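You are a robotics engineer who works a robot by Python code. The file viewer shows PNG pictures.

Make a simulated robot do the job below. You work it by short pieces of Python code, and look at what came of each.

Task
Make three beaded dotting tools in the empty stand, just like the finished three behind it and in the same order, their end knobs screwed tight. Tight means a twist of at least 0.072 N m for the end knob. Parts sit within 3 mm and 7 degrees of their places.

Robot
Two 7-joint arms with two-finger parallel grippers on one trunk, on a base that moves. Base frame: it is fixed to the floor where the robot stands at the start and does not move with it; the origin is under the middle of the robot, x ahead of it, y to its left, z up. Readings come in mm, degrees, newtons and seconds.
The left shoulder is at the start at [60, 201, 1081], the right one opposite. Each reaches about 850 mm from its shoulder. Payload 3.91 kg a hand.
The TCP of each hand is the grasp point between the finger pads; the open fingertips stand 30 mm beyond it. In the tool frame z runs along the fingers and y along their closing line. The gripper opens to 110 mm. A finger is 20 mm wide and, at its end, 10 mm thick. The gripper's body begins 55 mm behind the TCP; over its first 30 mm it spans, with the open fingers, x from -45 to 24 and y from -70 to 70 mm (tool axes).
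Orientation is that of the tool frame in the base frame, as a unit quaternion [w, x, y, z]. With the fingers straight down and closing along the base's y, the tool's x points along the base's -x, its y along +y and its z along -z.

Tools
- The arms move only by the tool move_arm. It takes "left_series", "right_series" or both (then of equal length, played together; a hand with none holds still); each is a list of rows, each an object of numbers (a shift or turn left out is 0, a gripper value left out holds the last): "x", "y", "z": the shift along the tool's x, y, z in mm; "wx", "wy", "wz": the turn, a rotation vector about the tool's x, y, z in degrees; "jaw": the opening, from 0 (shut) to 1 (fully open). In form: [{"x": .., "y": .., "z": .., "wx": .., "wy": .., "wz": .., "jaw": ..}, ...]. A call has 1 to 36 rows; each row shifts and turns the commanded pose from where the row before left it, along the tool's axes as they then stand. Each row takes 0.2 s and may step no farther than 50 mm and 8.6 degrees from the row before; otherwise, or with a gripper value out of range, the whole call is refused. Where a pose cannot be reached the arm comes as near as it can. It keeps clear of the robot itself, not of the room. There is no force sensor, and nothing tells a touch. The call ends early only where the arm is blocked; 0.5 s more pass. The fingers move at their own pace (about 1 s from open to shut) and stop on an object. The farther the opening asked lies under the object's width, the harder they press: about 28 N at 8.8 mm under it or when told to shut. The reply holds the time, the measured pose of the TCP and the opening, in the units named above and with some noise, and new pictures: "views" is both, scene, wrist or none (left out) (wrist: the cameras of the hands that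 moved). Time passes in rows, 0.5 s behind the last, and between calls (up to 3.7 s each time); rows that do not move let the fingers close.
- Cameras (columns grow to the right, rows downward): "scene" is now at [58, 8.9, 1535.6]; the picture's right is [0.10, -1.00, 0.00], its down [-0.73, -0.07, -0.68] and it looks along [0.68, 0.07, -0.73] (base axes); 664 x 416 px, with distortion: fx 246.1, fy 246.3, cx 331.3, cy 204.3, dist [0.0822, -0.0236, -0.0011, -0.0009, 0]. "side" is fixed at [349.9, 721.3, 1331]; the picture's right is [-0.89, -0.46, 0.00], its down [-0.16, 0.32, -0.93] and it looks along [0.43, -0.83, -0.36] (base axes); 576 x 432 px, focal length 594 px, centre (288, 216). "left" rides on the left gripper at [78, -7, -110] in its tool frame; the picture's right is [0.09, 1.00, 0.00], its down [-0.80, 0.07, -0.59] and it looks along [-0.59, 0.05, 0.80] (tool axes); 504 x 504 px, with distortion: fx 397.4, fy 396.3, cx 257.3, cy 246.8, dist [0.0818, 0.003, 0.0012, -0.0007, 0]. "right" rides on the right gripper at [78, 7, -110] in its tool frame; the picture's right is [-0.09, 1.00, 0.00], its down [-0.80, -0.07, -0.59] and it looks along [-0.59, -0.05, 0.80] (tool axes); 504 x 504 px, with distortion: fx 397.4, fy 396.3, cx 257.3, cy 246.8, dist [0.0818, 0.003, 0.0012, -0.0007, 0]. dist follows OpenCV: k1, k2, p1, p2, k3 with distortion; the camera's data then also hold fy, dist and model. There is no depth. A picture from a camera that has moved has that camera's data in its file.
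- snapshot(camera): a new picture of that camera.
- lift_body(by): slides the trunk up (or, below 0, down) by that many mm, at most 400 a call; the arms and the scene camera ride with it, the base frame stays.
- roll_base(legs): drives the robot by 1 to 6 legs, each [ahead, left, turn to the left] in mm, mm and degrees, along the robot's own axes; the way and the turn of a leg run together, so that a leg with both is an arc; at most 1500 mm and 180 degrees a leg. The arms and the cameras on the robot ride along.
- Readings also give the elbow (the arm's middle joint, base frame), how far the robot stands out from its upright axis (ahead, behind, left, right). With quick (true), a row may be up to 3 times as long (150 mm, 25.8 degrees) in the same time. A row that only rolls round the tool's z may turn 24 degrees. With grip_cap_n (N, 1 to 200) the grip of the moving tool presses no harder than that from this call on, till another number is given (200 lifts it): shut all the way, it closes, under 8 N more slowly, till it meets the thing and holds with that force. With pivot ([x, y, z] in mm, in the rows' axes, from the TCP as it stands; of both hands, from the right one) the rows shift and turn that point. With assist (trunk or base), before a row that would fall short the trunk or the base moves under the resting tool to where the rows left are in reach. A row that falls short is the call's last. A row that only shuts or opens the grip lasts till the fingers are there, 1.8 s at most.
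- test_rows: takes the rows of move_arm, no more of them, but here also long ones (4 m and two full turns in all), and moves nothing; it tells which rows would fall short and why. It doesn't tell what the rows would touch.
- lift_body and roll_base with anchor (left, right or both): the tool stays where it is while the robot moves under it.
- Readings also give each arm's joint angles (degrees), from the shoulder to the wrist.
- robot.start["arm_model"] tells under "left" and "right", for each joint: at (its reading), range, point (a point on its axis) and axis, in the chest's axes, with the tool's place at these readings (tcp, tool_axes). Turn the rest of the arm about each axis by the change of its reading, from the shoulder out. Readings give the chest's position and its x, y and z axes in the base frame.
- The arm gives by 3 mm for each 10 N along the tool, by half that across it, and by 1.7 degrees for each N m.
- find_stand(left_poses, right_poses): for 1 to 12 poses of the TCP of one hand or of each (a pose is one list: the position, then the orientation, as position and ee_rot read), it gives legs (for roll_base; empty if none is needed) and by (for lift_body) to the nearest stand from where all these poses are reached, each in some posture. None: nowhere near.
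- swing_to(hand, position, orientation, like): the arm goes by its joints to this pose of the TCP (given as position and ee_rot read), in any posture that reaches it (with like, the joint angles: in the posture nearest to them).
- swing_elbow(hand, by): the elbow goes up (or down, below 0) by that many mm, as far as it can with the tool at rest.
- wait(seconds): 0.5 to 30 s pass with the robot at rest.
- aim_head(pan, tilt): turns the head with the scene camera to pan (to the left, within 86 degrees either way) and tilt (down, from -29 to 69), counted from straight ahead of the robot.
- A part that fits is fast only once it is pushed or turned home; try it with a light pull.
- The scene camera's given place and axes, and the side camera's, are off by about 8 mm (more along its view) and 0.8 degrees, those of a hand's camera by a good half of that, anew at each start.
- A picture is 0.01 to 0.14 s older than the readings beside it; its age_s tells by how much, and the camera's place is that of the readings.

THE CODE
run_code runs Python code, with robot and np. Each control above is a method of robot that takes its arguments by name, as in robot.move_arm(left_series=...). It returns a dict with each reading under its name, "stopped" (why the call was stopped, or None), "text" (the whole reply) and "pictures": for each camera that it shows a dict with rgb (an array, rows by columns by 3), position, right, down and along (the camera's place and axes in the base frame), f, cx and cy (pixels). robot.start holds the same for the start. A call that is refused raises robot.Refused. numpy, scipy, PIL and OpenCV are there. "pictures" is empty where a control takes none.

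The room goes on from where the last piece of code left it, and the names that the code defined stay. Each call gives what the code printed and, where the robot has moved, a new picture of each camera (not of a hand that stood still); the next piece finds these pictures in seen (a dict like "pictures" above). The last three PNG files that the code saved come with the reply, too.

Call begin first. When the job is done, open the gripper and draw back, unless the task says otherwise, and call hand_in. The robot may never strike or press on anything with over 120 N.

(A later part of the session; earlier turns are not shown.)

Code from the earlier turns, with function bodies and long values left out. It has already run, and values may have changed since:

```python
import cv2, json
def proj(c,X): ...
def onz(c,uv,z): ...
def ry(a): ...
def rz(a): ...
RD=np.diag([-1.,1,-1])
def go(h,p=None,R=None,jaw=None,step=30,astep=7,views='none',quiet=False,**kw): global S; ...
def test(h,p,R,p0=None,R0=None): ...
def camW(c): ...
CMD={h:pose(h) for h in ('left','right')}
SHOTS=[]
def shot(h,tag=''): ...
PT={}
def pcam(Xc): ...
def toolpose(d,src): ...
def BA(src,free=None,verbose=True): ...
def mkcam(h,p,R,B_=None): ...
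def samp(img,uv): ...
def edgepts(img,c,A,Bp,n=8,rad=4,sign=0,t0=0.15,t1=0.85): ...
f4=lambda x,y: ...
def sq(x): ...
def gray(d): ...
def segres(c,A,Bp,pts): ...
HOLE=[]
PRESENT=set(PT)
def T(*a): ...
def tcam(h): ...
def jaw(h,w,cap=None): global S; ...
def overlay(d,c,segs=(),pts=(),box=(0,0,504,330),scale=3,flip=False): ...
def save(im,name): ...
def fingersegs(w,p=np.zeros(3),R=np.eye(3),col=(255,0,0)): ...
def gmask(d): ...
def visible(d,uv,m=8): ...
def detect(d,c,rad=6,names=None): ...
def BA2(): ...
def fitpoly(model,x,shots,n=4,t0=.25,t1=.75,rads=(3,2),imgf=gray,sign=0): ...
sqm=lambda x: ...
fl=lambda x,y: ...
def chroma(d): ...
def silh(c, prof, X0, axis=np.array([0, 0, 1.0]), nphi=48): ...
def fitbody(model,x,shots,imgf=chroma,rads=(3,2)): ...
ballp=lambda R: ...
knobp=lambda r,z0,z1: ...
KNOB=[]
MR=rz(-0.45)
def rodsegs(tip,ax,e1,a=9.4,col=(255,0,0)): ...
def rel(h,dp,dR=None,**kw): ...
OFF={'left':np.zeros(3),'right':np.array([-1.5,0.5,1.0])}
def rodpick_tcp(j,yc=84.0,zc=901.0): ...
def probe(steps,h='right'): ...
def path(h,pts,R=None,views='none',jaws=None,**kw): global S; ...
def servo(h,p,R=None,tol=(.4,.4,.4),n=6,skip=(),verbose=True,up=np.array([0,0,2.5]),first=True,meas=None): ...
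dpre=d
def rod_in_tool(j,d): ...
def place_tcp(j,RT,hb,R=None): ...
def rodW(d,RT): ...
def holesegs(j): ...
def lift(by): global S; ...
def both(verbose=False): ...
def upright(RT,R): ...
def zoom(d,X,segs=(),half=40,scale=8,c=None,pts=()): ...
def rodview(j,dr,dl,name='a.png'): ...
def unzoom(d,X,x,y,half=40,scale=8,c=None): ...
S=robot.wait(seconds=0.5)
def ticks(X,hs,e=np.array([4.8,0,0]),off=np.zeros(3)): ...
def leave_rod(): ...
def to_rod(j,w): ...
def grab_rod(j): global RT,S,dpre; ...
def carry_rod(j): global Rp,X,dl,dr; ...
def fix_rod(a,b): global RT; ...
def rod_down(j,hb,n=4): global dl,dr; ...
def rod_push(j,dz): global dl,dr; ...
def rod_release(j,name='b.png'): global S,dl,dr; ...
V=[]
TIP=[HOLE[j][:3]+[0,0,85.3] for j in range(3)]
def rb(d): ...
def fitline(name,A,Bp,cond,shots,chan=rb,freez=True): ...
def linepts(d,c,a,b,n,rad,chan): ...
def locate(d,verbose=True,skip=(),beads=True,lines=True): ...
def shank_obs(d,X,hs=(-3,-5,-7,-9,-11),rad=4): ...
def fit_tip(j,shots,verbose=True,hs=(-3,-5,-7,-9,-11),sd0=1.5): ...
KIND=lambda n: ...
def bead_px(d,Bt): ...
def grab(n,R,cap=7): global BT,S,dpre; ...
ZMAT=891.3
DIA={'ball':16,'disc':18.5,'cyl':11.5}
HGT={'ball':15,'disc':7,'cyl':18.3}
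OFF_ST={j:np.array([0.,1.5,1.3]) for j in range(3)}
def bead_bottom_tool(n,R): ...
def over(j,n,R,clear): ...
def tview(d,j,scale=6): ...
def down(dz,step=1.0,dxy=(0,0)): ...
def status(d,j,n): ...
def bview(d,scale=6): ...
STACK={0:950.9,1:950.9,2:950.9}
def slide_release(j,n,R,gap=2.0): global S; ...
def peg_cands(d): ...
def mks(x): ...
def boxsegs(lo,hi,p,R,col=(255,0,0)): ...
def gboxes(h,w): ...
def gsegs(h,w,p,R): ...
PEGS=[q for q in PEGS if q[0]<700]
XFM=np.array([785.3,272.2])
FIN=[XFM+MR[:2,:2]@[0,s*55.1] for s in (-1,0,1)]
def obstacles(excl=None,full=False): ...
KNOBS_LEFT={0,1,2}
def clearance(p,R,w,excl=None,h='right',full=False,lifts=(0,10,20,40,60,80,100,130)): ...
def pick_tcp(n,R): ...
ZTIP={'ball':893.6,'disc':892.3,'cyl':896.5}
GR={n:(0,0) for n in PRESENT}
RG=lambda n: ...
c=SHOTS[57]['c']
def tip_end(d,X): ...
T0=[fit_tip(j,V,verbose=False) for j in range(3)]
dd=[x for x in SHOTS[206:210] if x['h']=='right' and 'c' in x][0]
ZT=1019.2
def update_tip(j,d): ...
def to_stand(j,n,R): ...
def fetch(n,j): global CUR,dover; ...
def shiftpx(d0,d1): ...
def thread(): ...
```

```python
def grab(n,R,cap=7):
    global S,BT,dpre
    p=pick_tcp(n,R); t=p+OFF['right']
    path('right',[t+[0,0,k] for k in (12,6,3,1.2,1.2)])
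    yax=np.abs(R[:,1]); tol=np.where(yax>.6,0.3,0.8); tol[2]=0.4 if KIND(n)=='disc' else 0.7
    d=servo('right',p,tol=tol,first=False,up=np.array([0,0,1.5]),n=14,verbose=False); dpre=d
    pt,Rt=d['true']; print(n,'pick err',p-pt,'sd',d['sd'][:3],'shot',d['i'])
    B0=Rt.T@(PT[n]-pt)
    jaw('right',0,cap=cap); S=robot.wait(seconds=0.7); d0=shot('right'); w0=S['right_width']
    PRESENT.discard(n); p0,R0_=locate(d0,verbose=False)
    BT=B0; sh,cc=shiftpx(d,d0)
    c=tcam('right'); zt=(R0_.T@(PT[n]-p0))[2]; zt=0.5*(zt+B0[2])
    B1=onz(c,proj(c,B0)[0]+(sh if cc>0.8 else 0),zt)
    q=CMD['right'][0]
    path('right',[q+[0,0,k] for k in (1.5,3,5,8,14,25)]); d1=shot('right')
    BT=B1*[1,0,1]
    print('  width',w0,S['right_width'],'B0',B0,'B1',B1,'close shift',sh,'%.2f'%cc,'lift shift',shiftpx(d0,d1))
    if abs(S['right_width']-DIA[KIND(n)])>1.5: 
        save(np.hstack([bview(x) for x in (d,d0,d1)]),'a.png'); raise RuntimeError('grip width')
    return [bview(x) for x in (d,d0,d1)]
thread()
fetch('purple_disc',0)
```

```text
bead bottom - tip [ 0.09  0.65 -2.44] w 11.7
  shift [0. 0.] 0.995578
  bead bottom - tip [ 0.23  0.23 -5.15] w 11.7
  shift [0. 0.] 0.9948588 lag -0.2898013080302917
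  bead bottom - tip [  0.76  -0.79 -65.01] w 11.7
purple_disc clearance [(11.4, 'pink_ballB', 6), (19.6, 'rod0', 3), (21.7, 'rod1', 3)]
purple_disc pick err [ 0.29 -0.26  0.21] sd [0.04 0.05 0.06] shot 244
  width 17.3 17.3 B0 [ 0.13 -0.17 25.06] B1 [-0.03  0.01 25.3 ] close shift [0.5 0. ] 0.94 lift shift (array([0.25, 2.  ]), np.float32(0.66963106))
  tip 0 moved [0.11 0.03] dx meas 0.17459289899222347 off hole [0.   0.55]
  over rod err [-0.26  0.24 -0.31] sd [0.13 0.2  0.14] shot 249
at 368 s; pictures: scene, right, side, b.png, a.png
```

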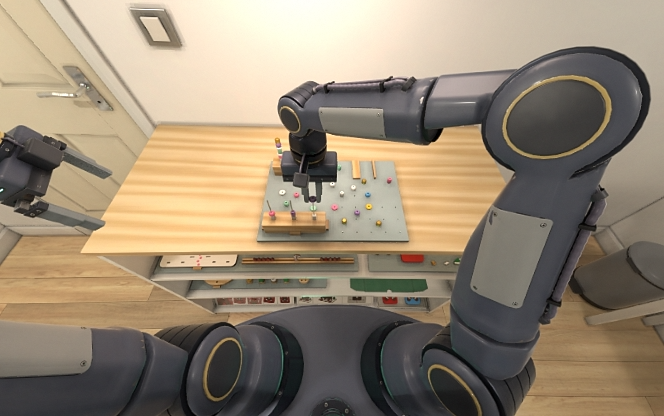

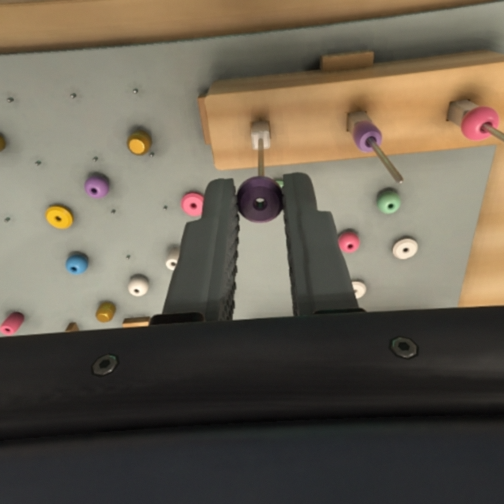

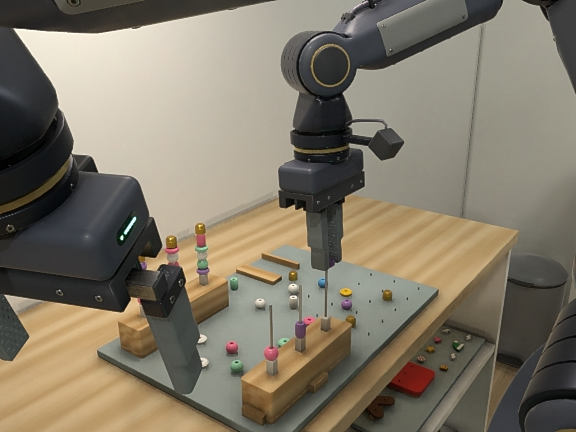

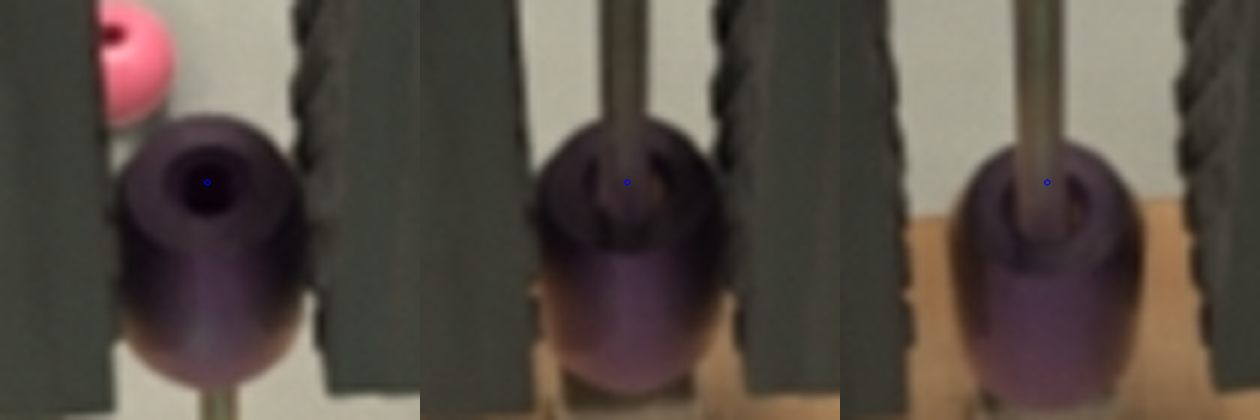

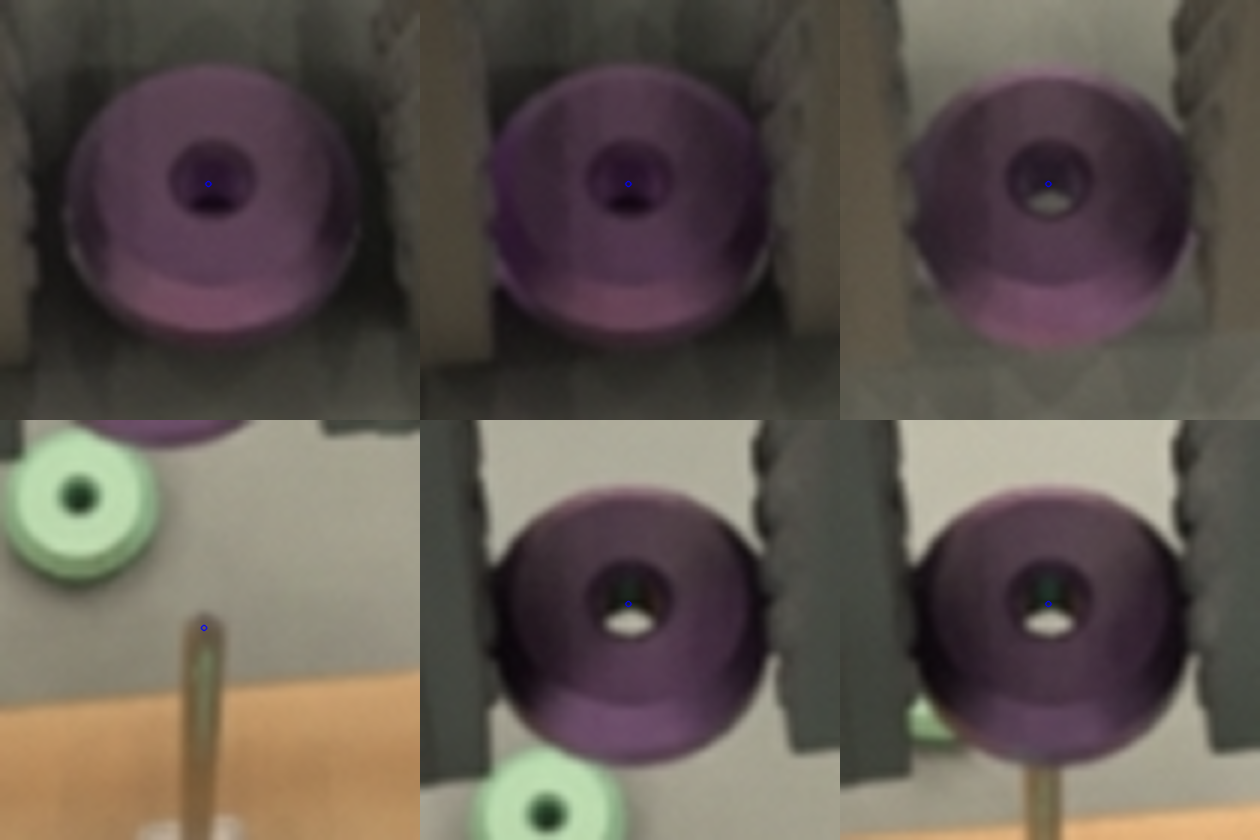

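```python
DIA['disc']=18
thread()
fetch('white_discA',2)
```

```text
bead bottom - tip [ 0.49 -0.39 -2.6 ] w 17.3
  shift [-0.5   0.25] 0.8376564
  bead bottom - tip [ 0.29 -0.4  -5.03] w 17.3
  shift [0.25 0.5 ] 0.71074444 lag -0.34184830579579284
  bead bottom - tip [  0.21  -0.21 -66.43] w 17.2
white_discA clearance [(15.9, 'pink_ballB', 4), (15.9, 'rod2', 3), (24.8, 'white_discB', 4)]
white_discA pick err [-0.35 -0.11 -0.17] sd [0.09 0.06 0.12] shot 262
  width 18.5 18.5 B0 [ 0.41  0.02 24.99] B1 [ 0.33 -0.08 24.77] close shift [-0.25  0.5 ] 0.99 lift shift (array([0. , 0.5]), np.float32(0.93616533))
  tip 2 moved [-0.02 -0.14] dx meas -0.009112586421386253 off hole [0.17 0.22]
  over rod err [ 0.24  0.1  -0.05] sd [0.17 0.19 0.2 ] shot 273
at 404 s; pictures: scene, right, side, b.png, a.png
```

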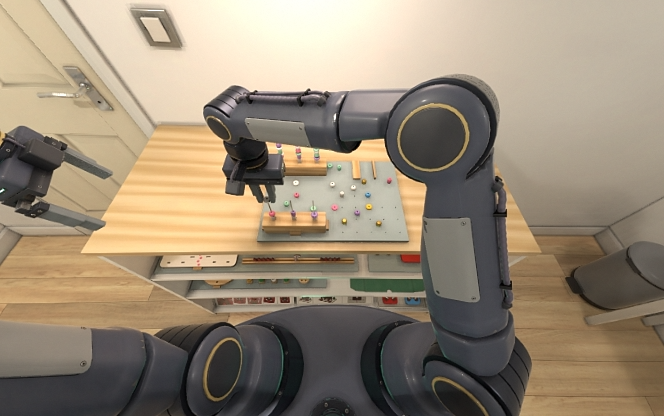

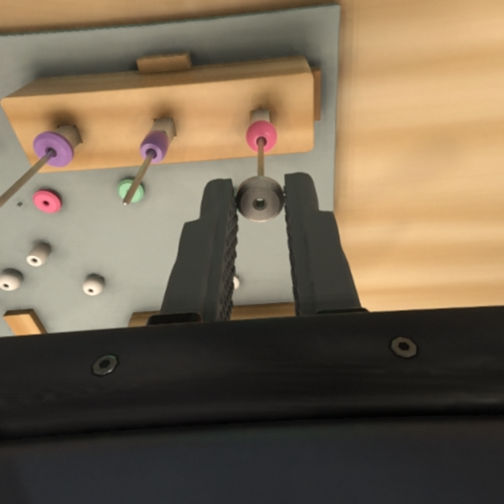

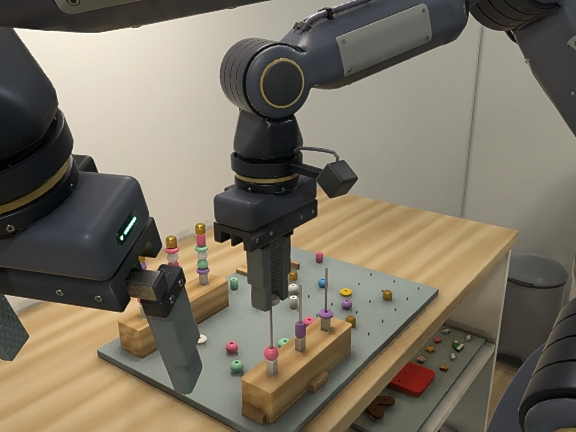

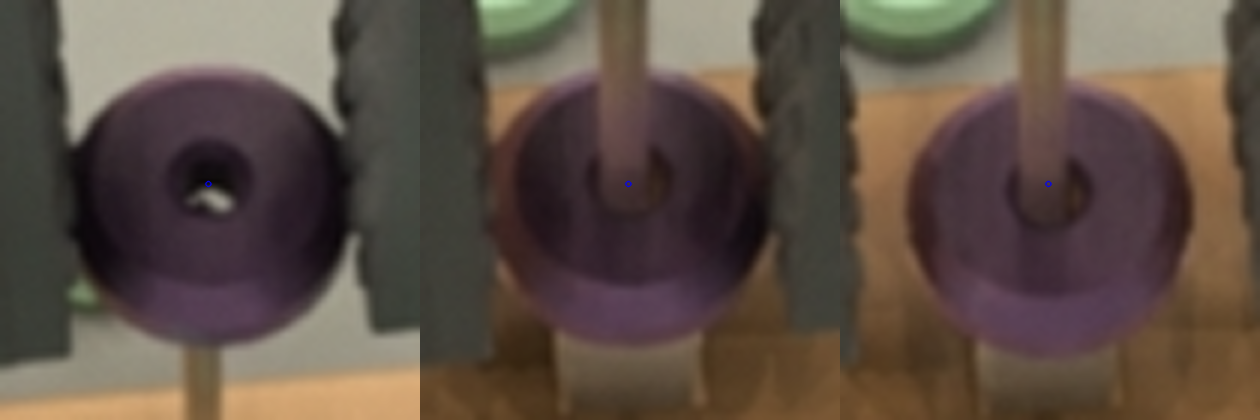

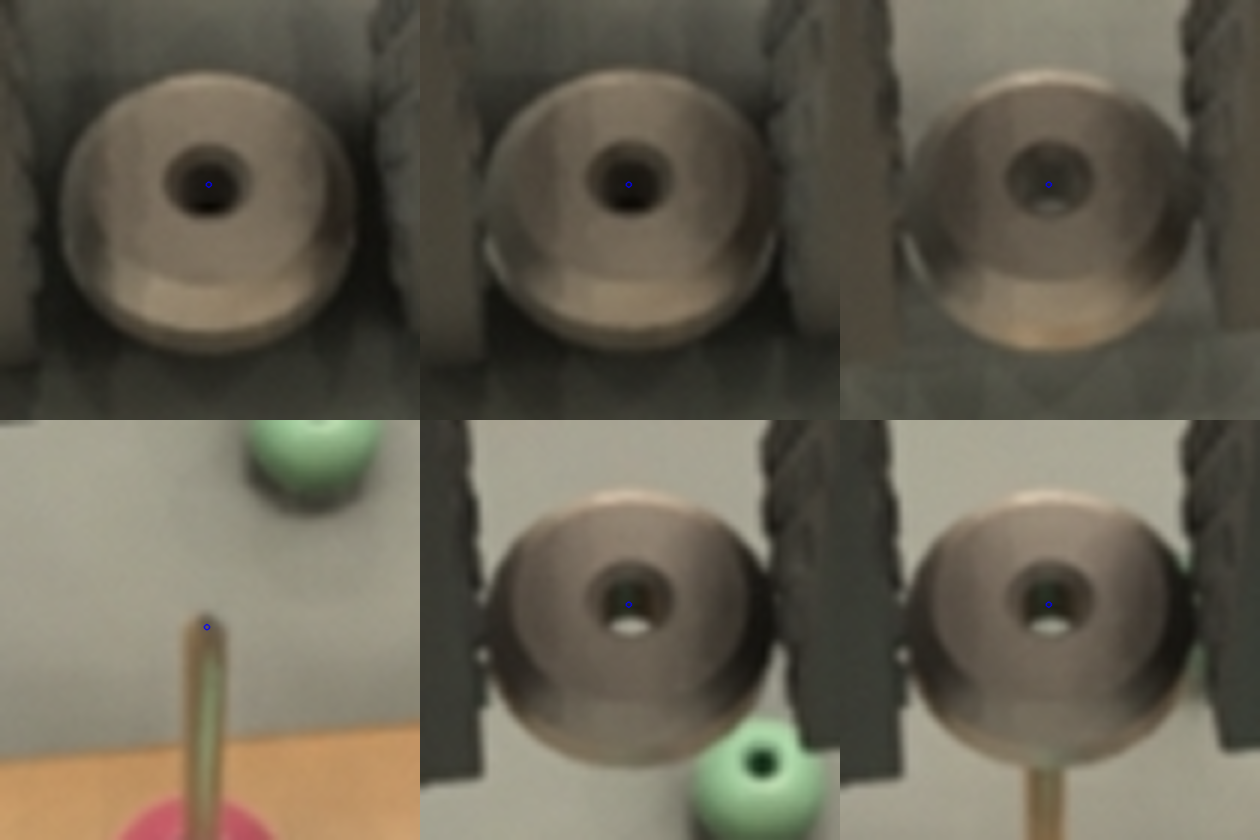

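```python
DIA['disc']=18.3
thread()
fetch('green_discA',1)
```

```text
bead bottom - tip [-0.07 -0.   -2.28] w 18.5
  shift [ 0.   -0.25] 0.9317129
  bead bottom - tip [ 0.14 -0.19 -4.18] w 18.5
  shift [0.   0.25] 0.9477746 lag 0.764962536891062
  bead bottom - tip [  0.95   0.97 -51.8 ] w 18.5
green_discA clearance [(17.7, 'cleat2', 6), (18.4, 'rod0', 3), (19.8, 'rod1', 1)]
green_discA pick err [ 0.73 -0.06 -0.38] sd [0.06 0.06 0.09] shot 283
  width 17.2 17.2 B0 [-0.72  0.04 25.02] B1 [-0.22 -0.01 25.32] close shift [-0.25 -1.5 ] 0.92 lift shift (array([0. , 1.5]), np.float32(0.7644273))
  tip 1 moved [ 0.06 -0.27] dx meas 0.15019604734377404 off hole [ 0.11 -0.07]
  over rod err [ 0.08 -0.27  0.33] sd [0.15 0.15 0.13] shot 291
at 432 s; pictures: scene, right, side, b.png, a.png
```

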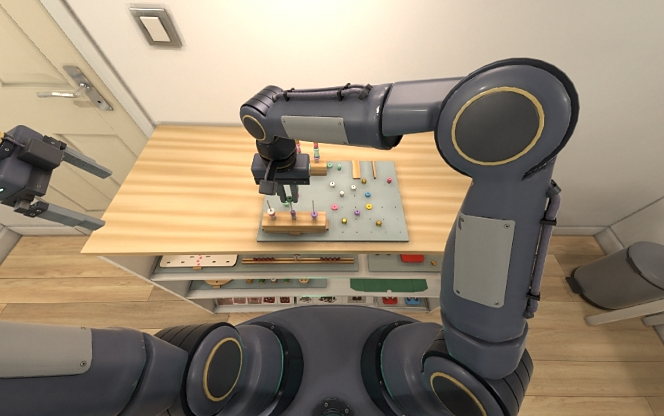

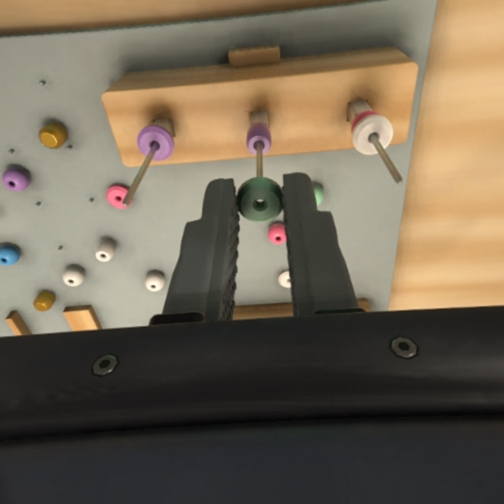

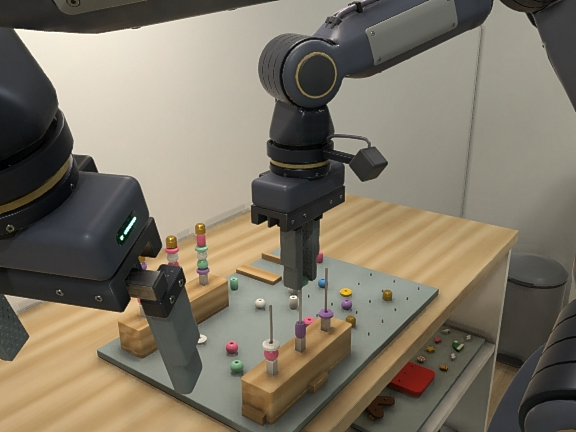

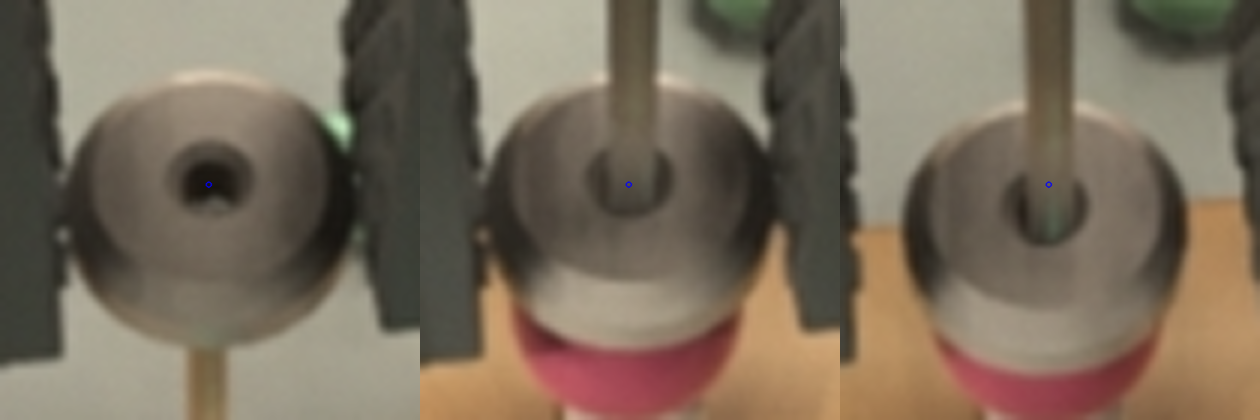

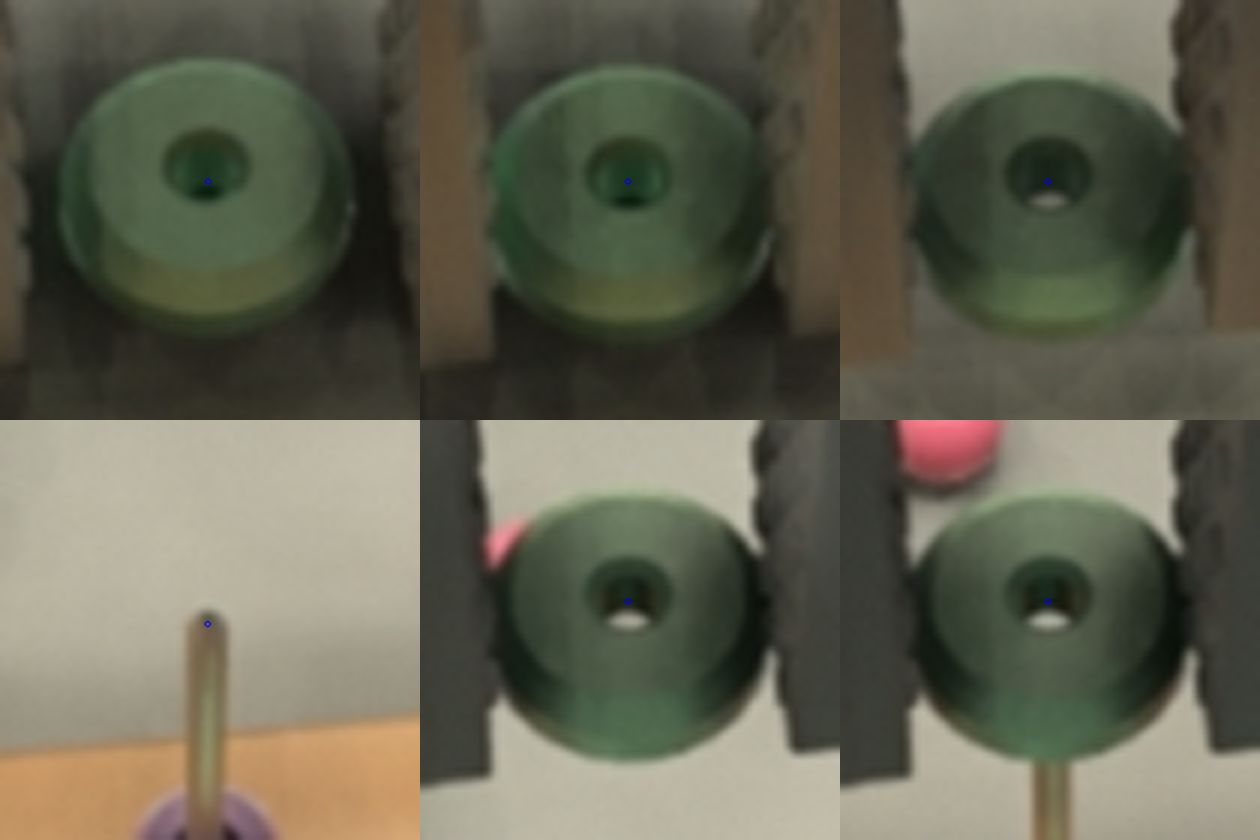

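```python
thread()
fetch('green_ball',0)
```

```text
bead bottom - tip [ 0.16  0.55 -1.76] w 17.2
  shift [0. 0.] 0.9861665
  bead bottom - tip [ 0.59  0.15 -4.27] w 17.2
  shift [0. 0.] 0.8989124 lag 1.06237206743549
  bead bottom - tip [  0.05  -0.14 -48.04] w 17.2
green_ball clearance [(8.6, 'rod2', 3), (15.0, 'pink_ballB', 4), (23.3, 'rod1', 3)]
green_ball pick err [-0.01  0.04 -0.21] sd [0.06 0.08 0.2 ] shot 302
  width 15.5 15.5 B0 [ 0.79  0.13 19.3 ] B1 [ 0.37  0.09 20.  ] close shift [-0.75 -1.5 ] 0.76 lift shift (array([-0.25,  0.25]), np.float32(0.90934545))
  tip 0 moved [0.03 0.04] dx meas 0.03370546331599218 off hole [0.03 0.59]
  over rod err [0.31 0.32 0.49] sd [0.14 0.2  0.15] shot 308
at 458 s; pictures: scene, right, side, b.png, a.png
```

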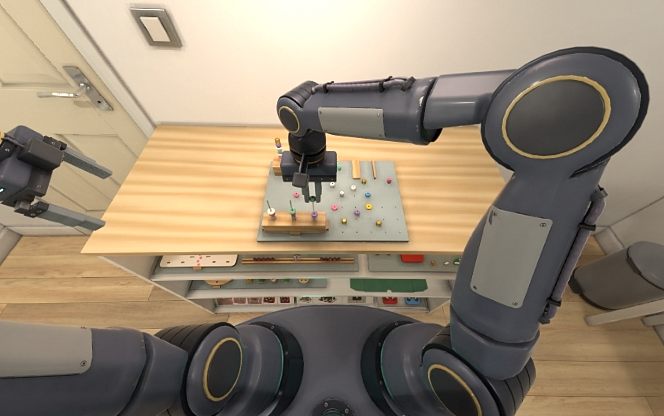

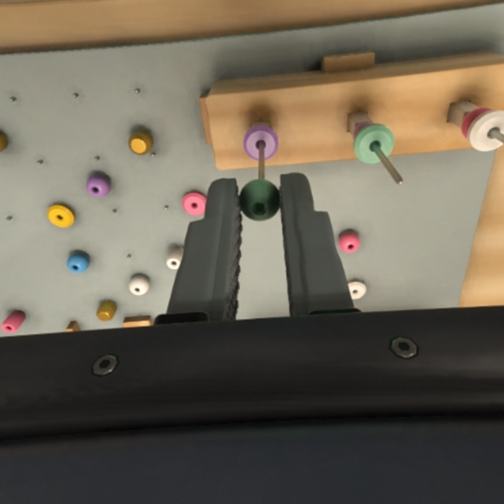

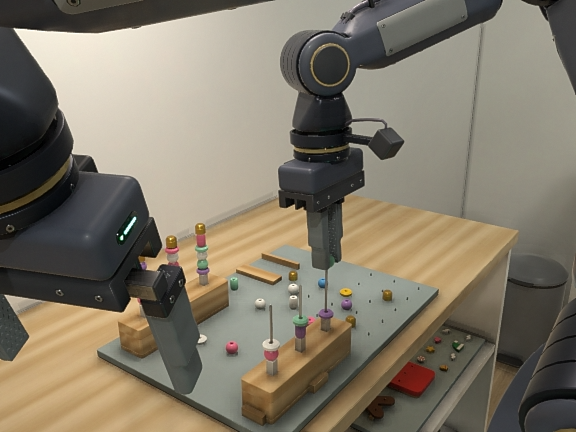

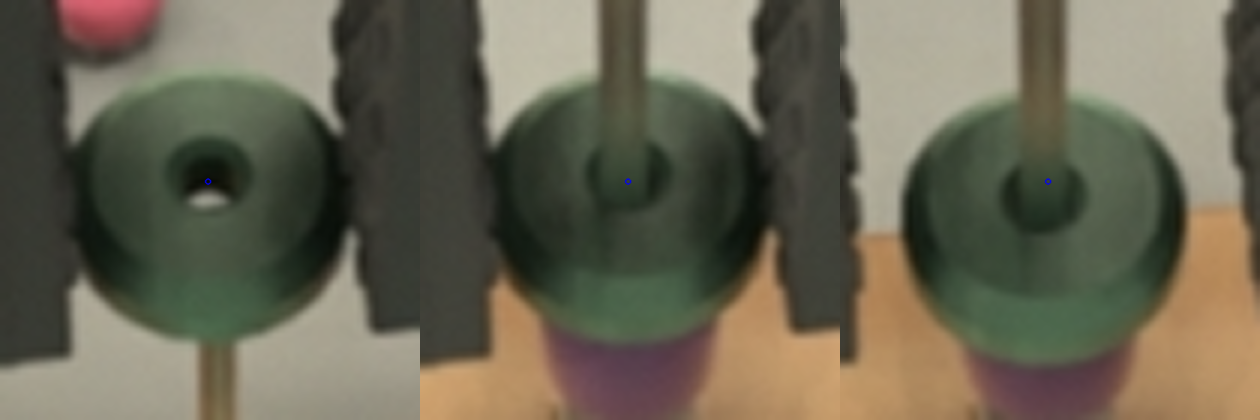

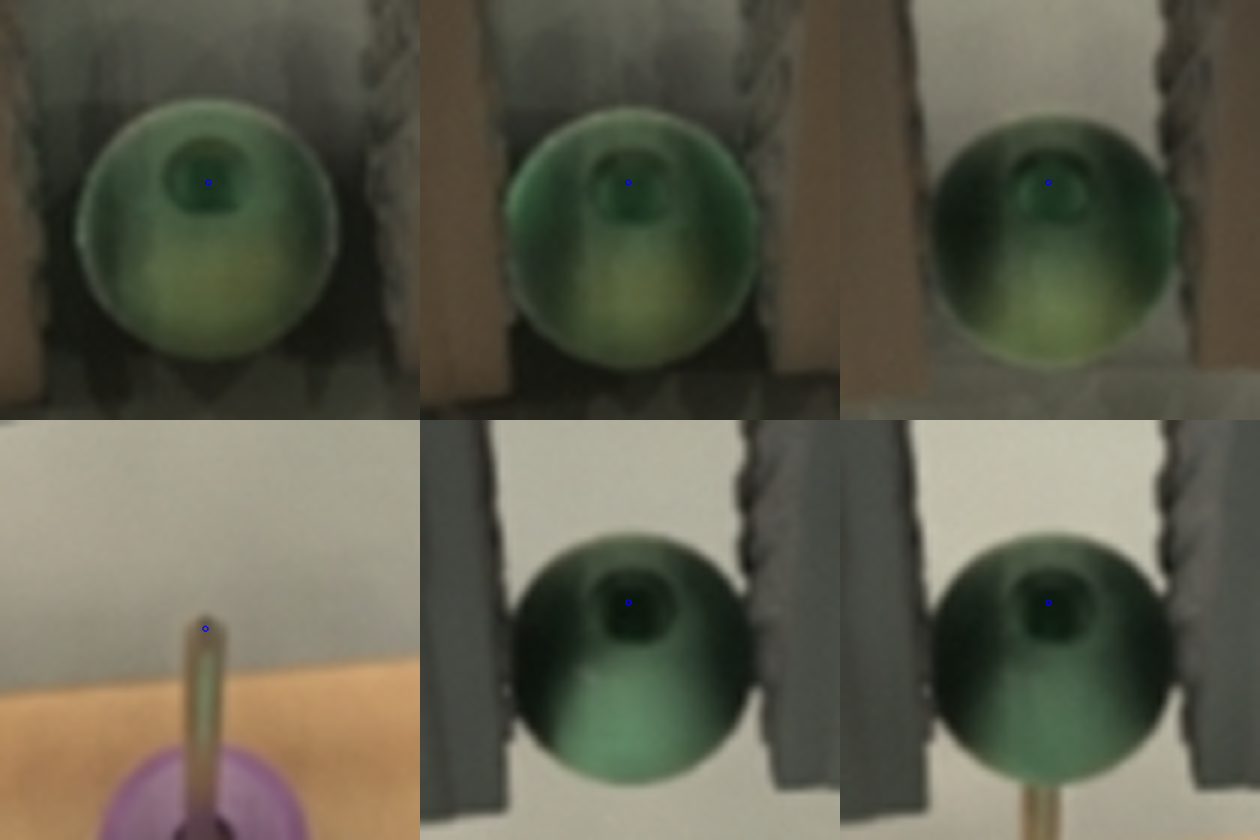

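```python
import inspect
c=tcam('right'); BT=onz(c,proj(c,[0.79,0.13,19.3])[0]+[-0.75,-1.5],20.0); print(BT)
def recentre():
    global dover
    n,j,R=CUR; t=over(j,n,R,2.0)
    path('right',[t+OFF['right']+[0,0,k] for k in (2.5,2.5,0,0)])
    dover=servo('right',t,tol=(.35,.3,.8),first=False,up=np.array([0,0,1.5]),n=12,verbose=False)
    print('  over rod err',t-dover['true'][0],'shot',dover['i']); OFF_ST[j]=OFF['right'].copy()
recentre()
save(zoom(dover,BT+[0,0,12],half=45,scale=6,c=c,pts=[BT]),'a.png')
def grab(n,R,cap=7):
    global S,BT,dpre
    p=pick_tcp(n,R); t=p+OFF['right']
    path('right',[t+[0,0,k] for k in (12,6,3,1.2,1.2)])
    yax=np.abs(R[:,1]); tol=np.where(yax>.6,0.3,0.8); tol[2]=0.4 if KIND(n)=='disc' else 0.7
    d=servo('right',p,tol=tol,first=False,up=np.array([0,0,1.5]),n=14,verbose=False); dpre=d
    pt,Rt=d['true']; print(n,'pick err',p-pt,'sd',d['sd'][:3],'shot',d['i'])
    B0=Rt.T@(PT[n]-pt)
    jaw('right',0,cap=cap); S=robot.wait(seconds=0.7); d0=shot('right'); w0=S['right_width']
    PRESENT.discard(n); p0,R0_=locate(d0,verbose=False)
    BT=B0; sh,cc=shiftpx(d,d0)
    c=tcam('right'); zt=(R0_.T@(PT[n]-p0))[2]; zt=0.5*(zt+B0[2])
    B1=onz(c,proj(c,B0)[0]+(sh if cc>0.6 else 0),zt)
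    q=CMD['right'][0]
    path('right',[q+[0,0,k] for k in (1.5,3,5,8,14,25)]); d1=shot('right')
    BT=B1*[1,0.6,1]
    print('  width',w0,S['right_width'],'B0',B0,'B1',B1,'close shift',sh,'%.2f'%cc)
    if abs(S['right_width']-DIA[KIND(n)])>1.7: 
        save(np.hstack([bview(x) for x in (d,d0,d1)]),'a.png'); raise RuntimeError('grip width')
    return [bview(x) for x in (d,d0,d1)]
```

```text
[ 1.04 -0.13 20.  ]
  over rod err [-0.11 -0.13 -0.7 ] shot 311
at 461 s; pictures: scene, side, a.png
```

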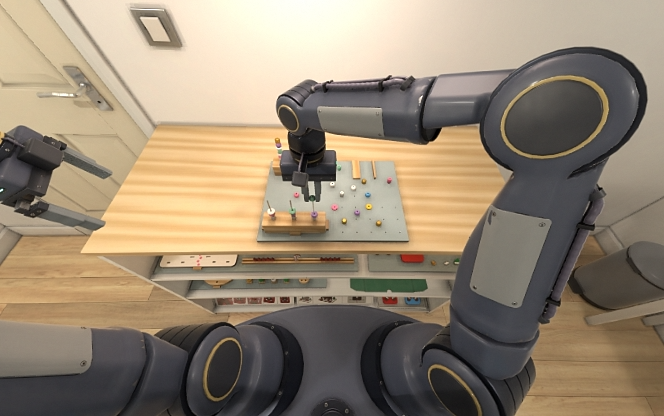

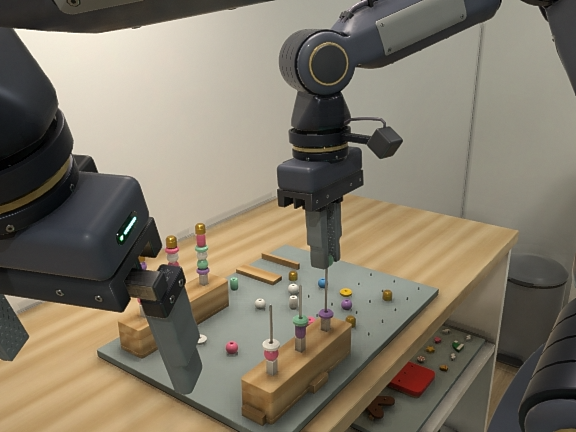

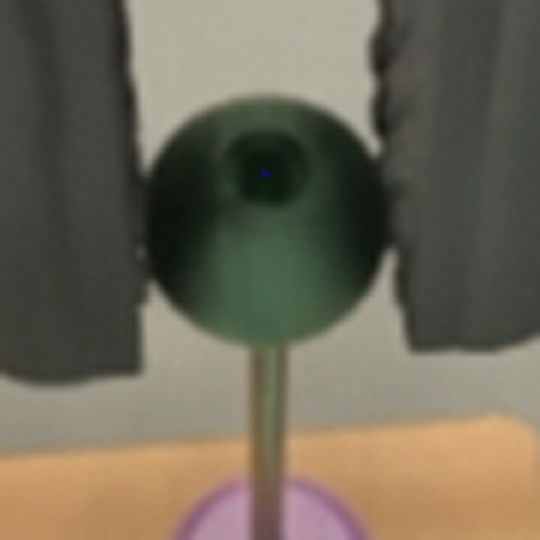

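```python
thread()
print(test('right',[789,145,1075],RG('green_cyl')))
fetch('green_cyl',2)
```

```text
bead bottom - tip [ 0.54 -0.42 -2.28] w 15.5
  shift [ 0.   -0.25] 0.99098945
  bead bottom - tip [-0.38 -0.26 -4.88] w 15.5
  shift [0. 0.] 0.99349505 lag -0.5847571047370366
  bead bottom - tip [ -0.1   -0.5  -59.13] w 15.3
every row is in reach
green_cyl clearance [(11.8, 'green_discB', 4), (16.8, 'fin0', 0), (29.1, 'fstand', 7)]
green_cyl pick err [-0.19  0.24 -0.61] sd [0.06 0.12 0.13] shot 327
  width 11.4 11.4 B0 [-0.31  0.18 18.1 ] B1 [-0.59  0.16 18.2 ] close shift [0.  0.5] 0.92
  tip 2 moved [-0.14  0.24] dx meas -0.2692277144665665 off hole [0.03 0.46]
  over rod err [ 0.24 -0.2  -0.45] sd [0.18 0.19 0.2 ] shot 332
at 495 s; pictures: scene, right, side, b.png, a.png
```

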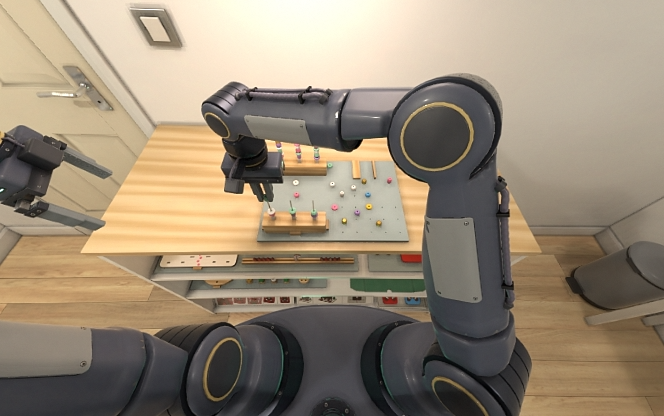

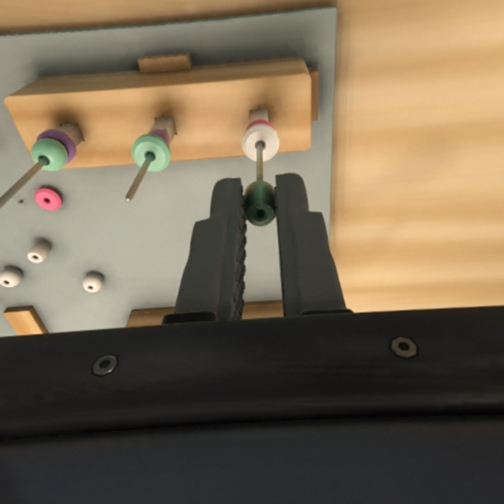

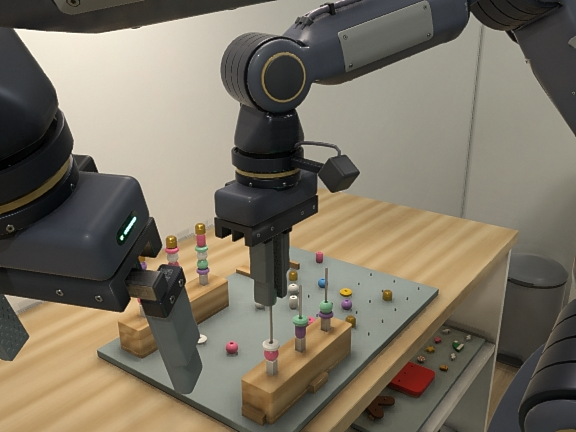

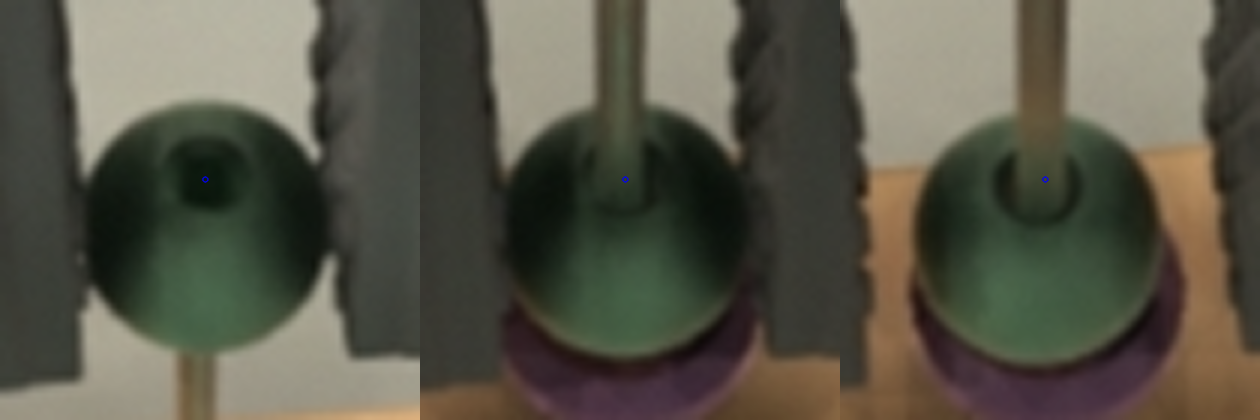

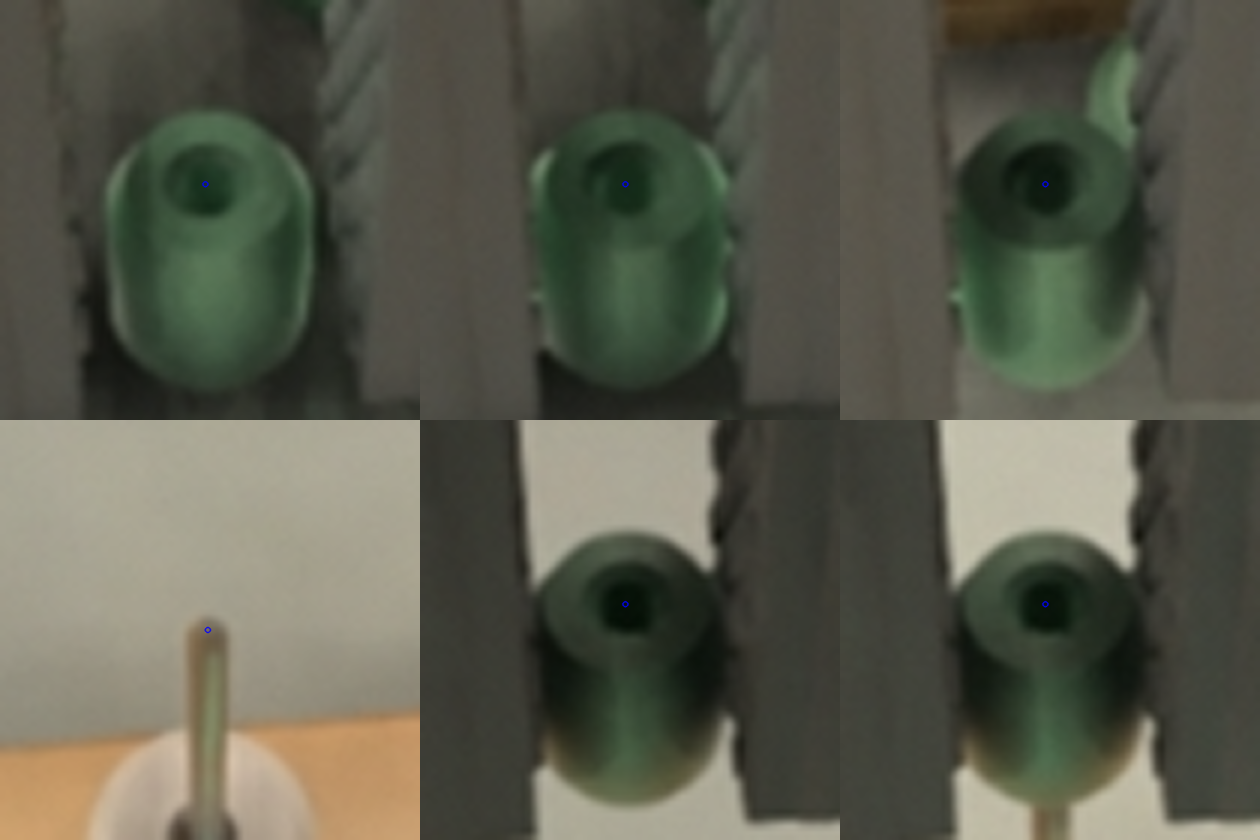

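```python
thread()
fetch('pink_ballB',1)
```

```text
bead bottom - tip [-0.44  0.17 -1.58] w 11.4
  shift [0. 0.] 0.9964112
  bead bottom - tip [-0.5   0.17 -4.52] w 11.4
  shift [0. 0.] 0.99628794 lag 0.028957974183640545
  bead bottom - tip [  1.18  -0.46 -43.78] w 11.4
pink_ballB clearance [(17.6, 'rod1', 3), (30.0, 'rod2', 3), (31.8, 'white_discB', 6)]
pink_ballB pick err [ 0.58  0.08 -0.6 ] sd [0.09 0.07 0.11] shot 342
  width 15.4 15.4 B0 [ 0.17  0.21 19.66] B1 [ 0.22  0.21 19.94] close shift [ 0.  -0.5] 0.81
  tip 1 moved [-0.08  0.27] dx meas -0.18504950157420846 off hole [0.03 0.2 ]
  over rod err [-0.2  -0.62 -1.  ] sd [0.15 0.15 0.13] shot 358
at 528 s; pictures: scene, right, side, b.png, a.png
```

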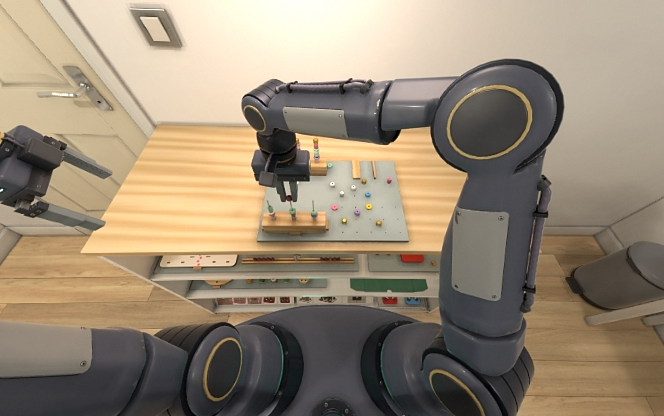

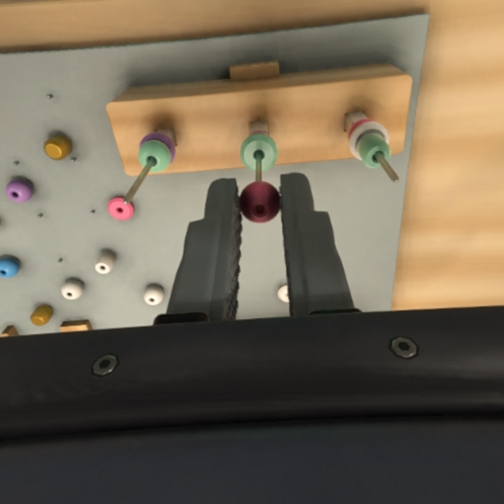

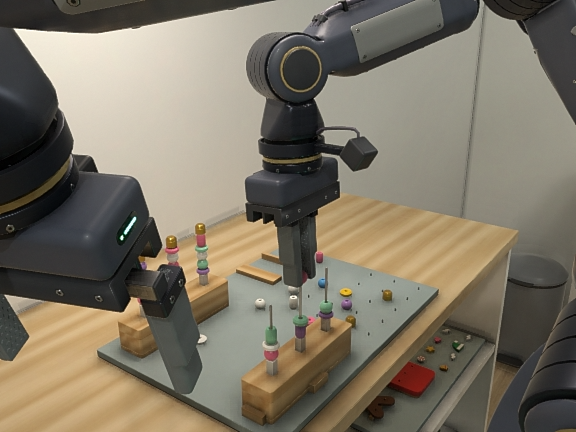

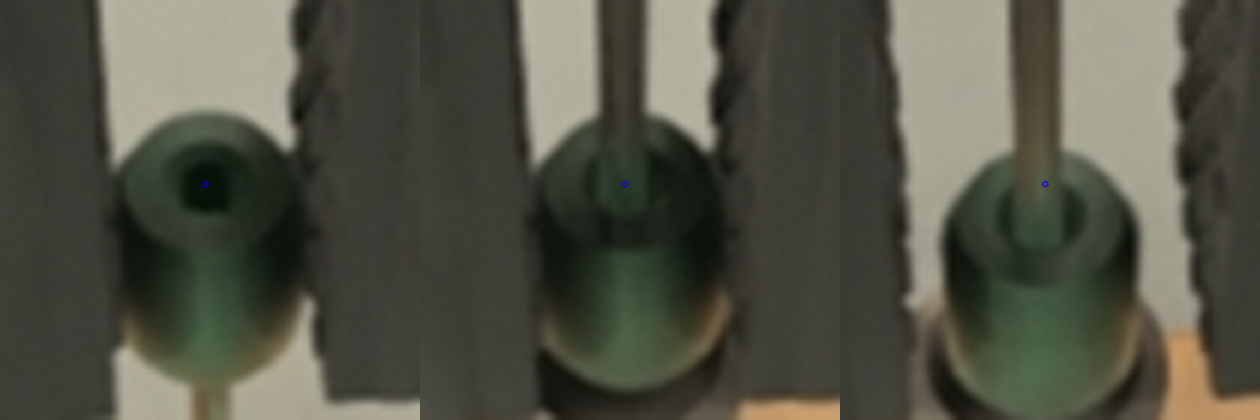

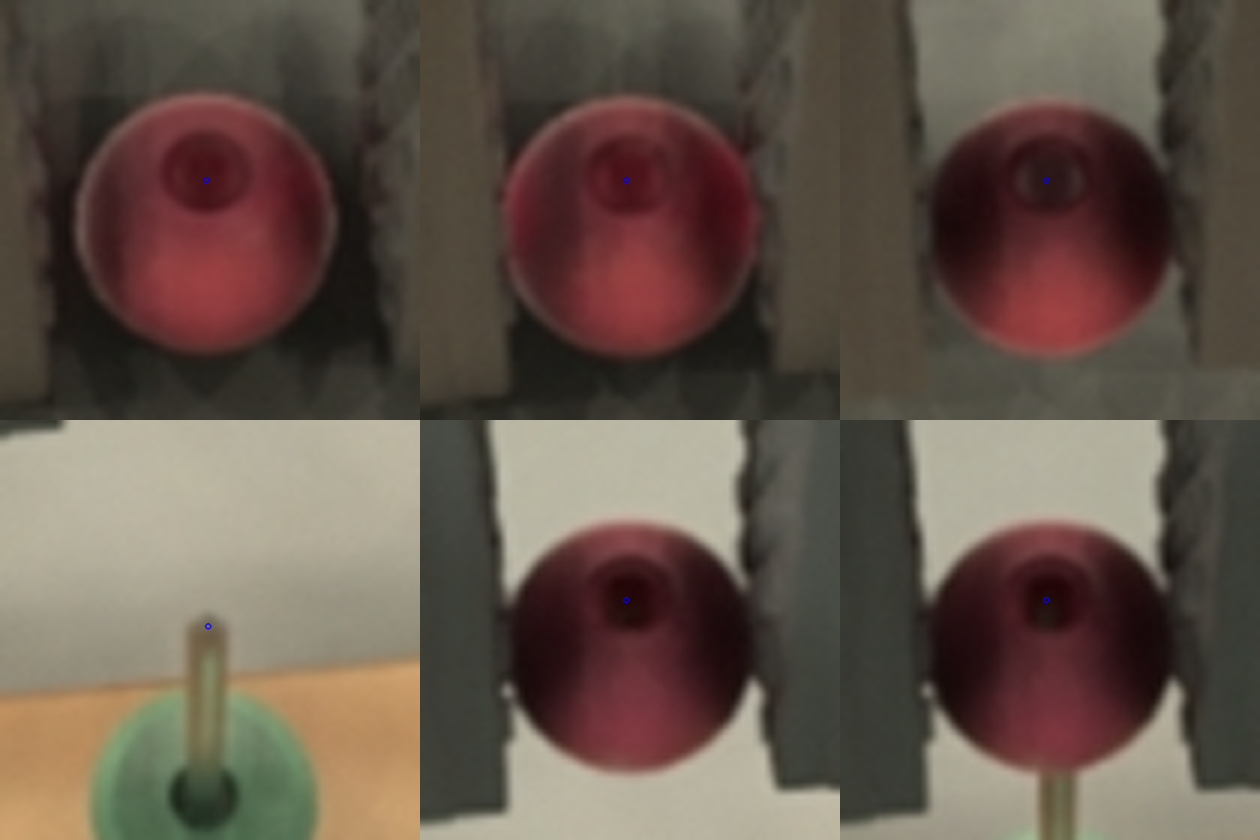

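```python
def thread2():
    n,j,R=CUR; BT[1]=-0.08
    for k in range(4):
        e=over(j,n,R,2.0)-dover['true'][0]
        if np.abs(e[:2]).max()<0.42 and abs(e[2])<1: break
        recentre()
    else: raise RuntimeError('not centred')
    thread()
thread2()
fetch('white_ballA',0)
```

```text
bead bottom - tip [ 0.34 -0.55 -2.  ] w 15.4
  shift [0. 0.] 0.9963347
  bead bottom - tip [ 0.26  0.51 -3.93] w 15.4
  shift [0. 0.] 0.9957736 lag 0.07550791515132005
  bead bottom - tip [ -0.14  -0.47 -40.27] w 15.4
white_ballA clearance [(15.2, 'knob0', 4), (17.5, 'white_cyl', 7), (17.7, 'peg', 4)]
white_ballA pick err [-0.02  0.14  0.36] sd [0.06 0.04 0.11] shot 372
  width 15.8 15.8 B0 [-0.03  0.2  18.6 ] B1 [-0.21  0.   18.74] close shift [-0.5   0.25] 0.94
  tip 0 moved [ 0.21 -0.08] dx meas 0.35906956460304074 off hole [0.23 0.51]
  over rod err [ 0.01  0.27 -0.12] sd [0.13 0.19 0.16] shot 380
at 561 s; pictures: scene, right, side, b.png, a.png
```

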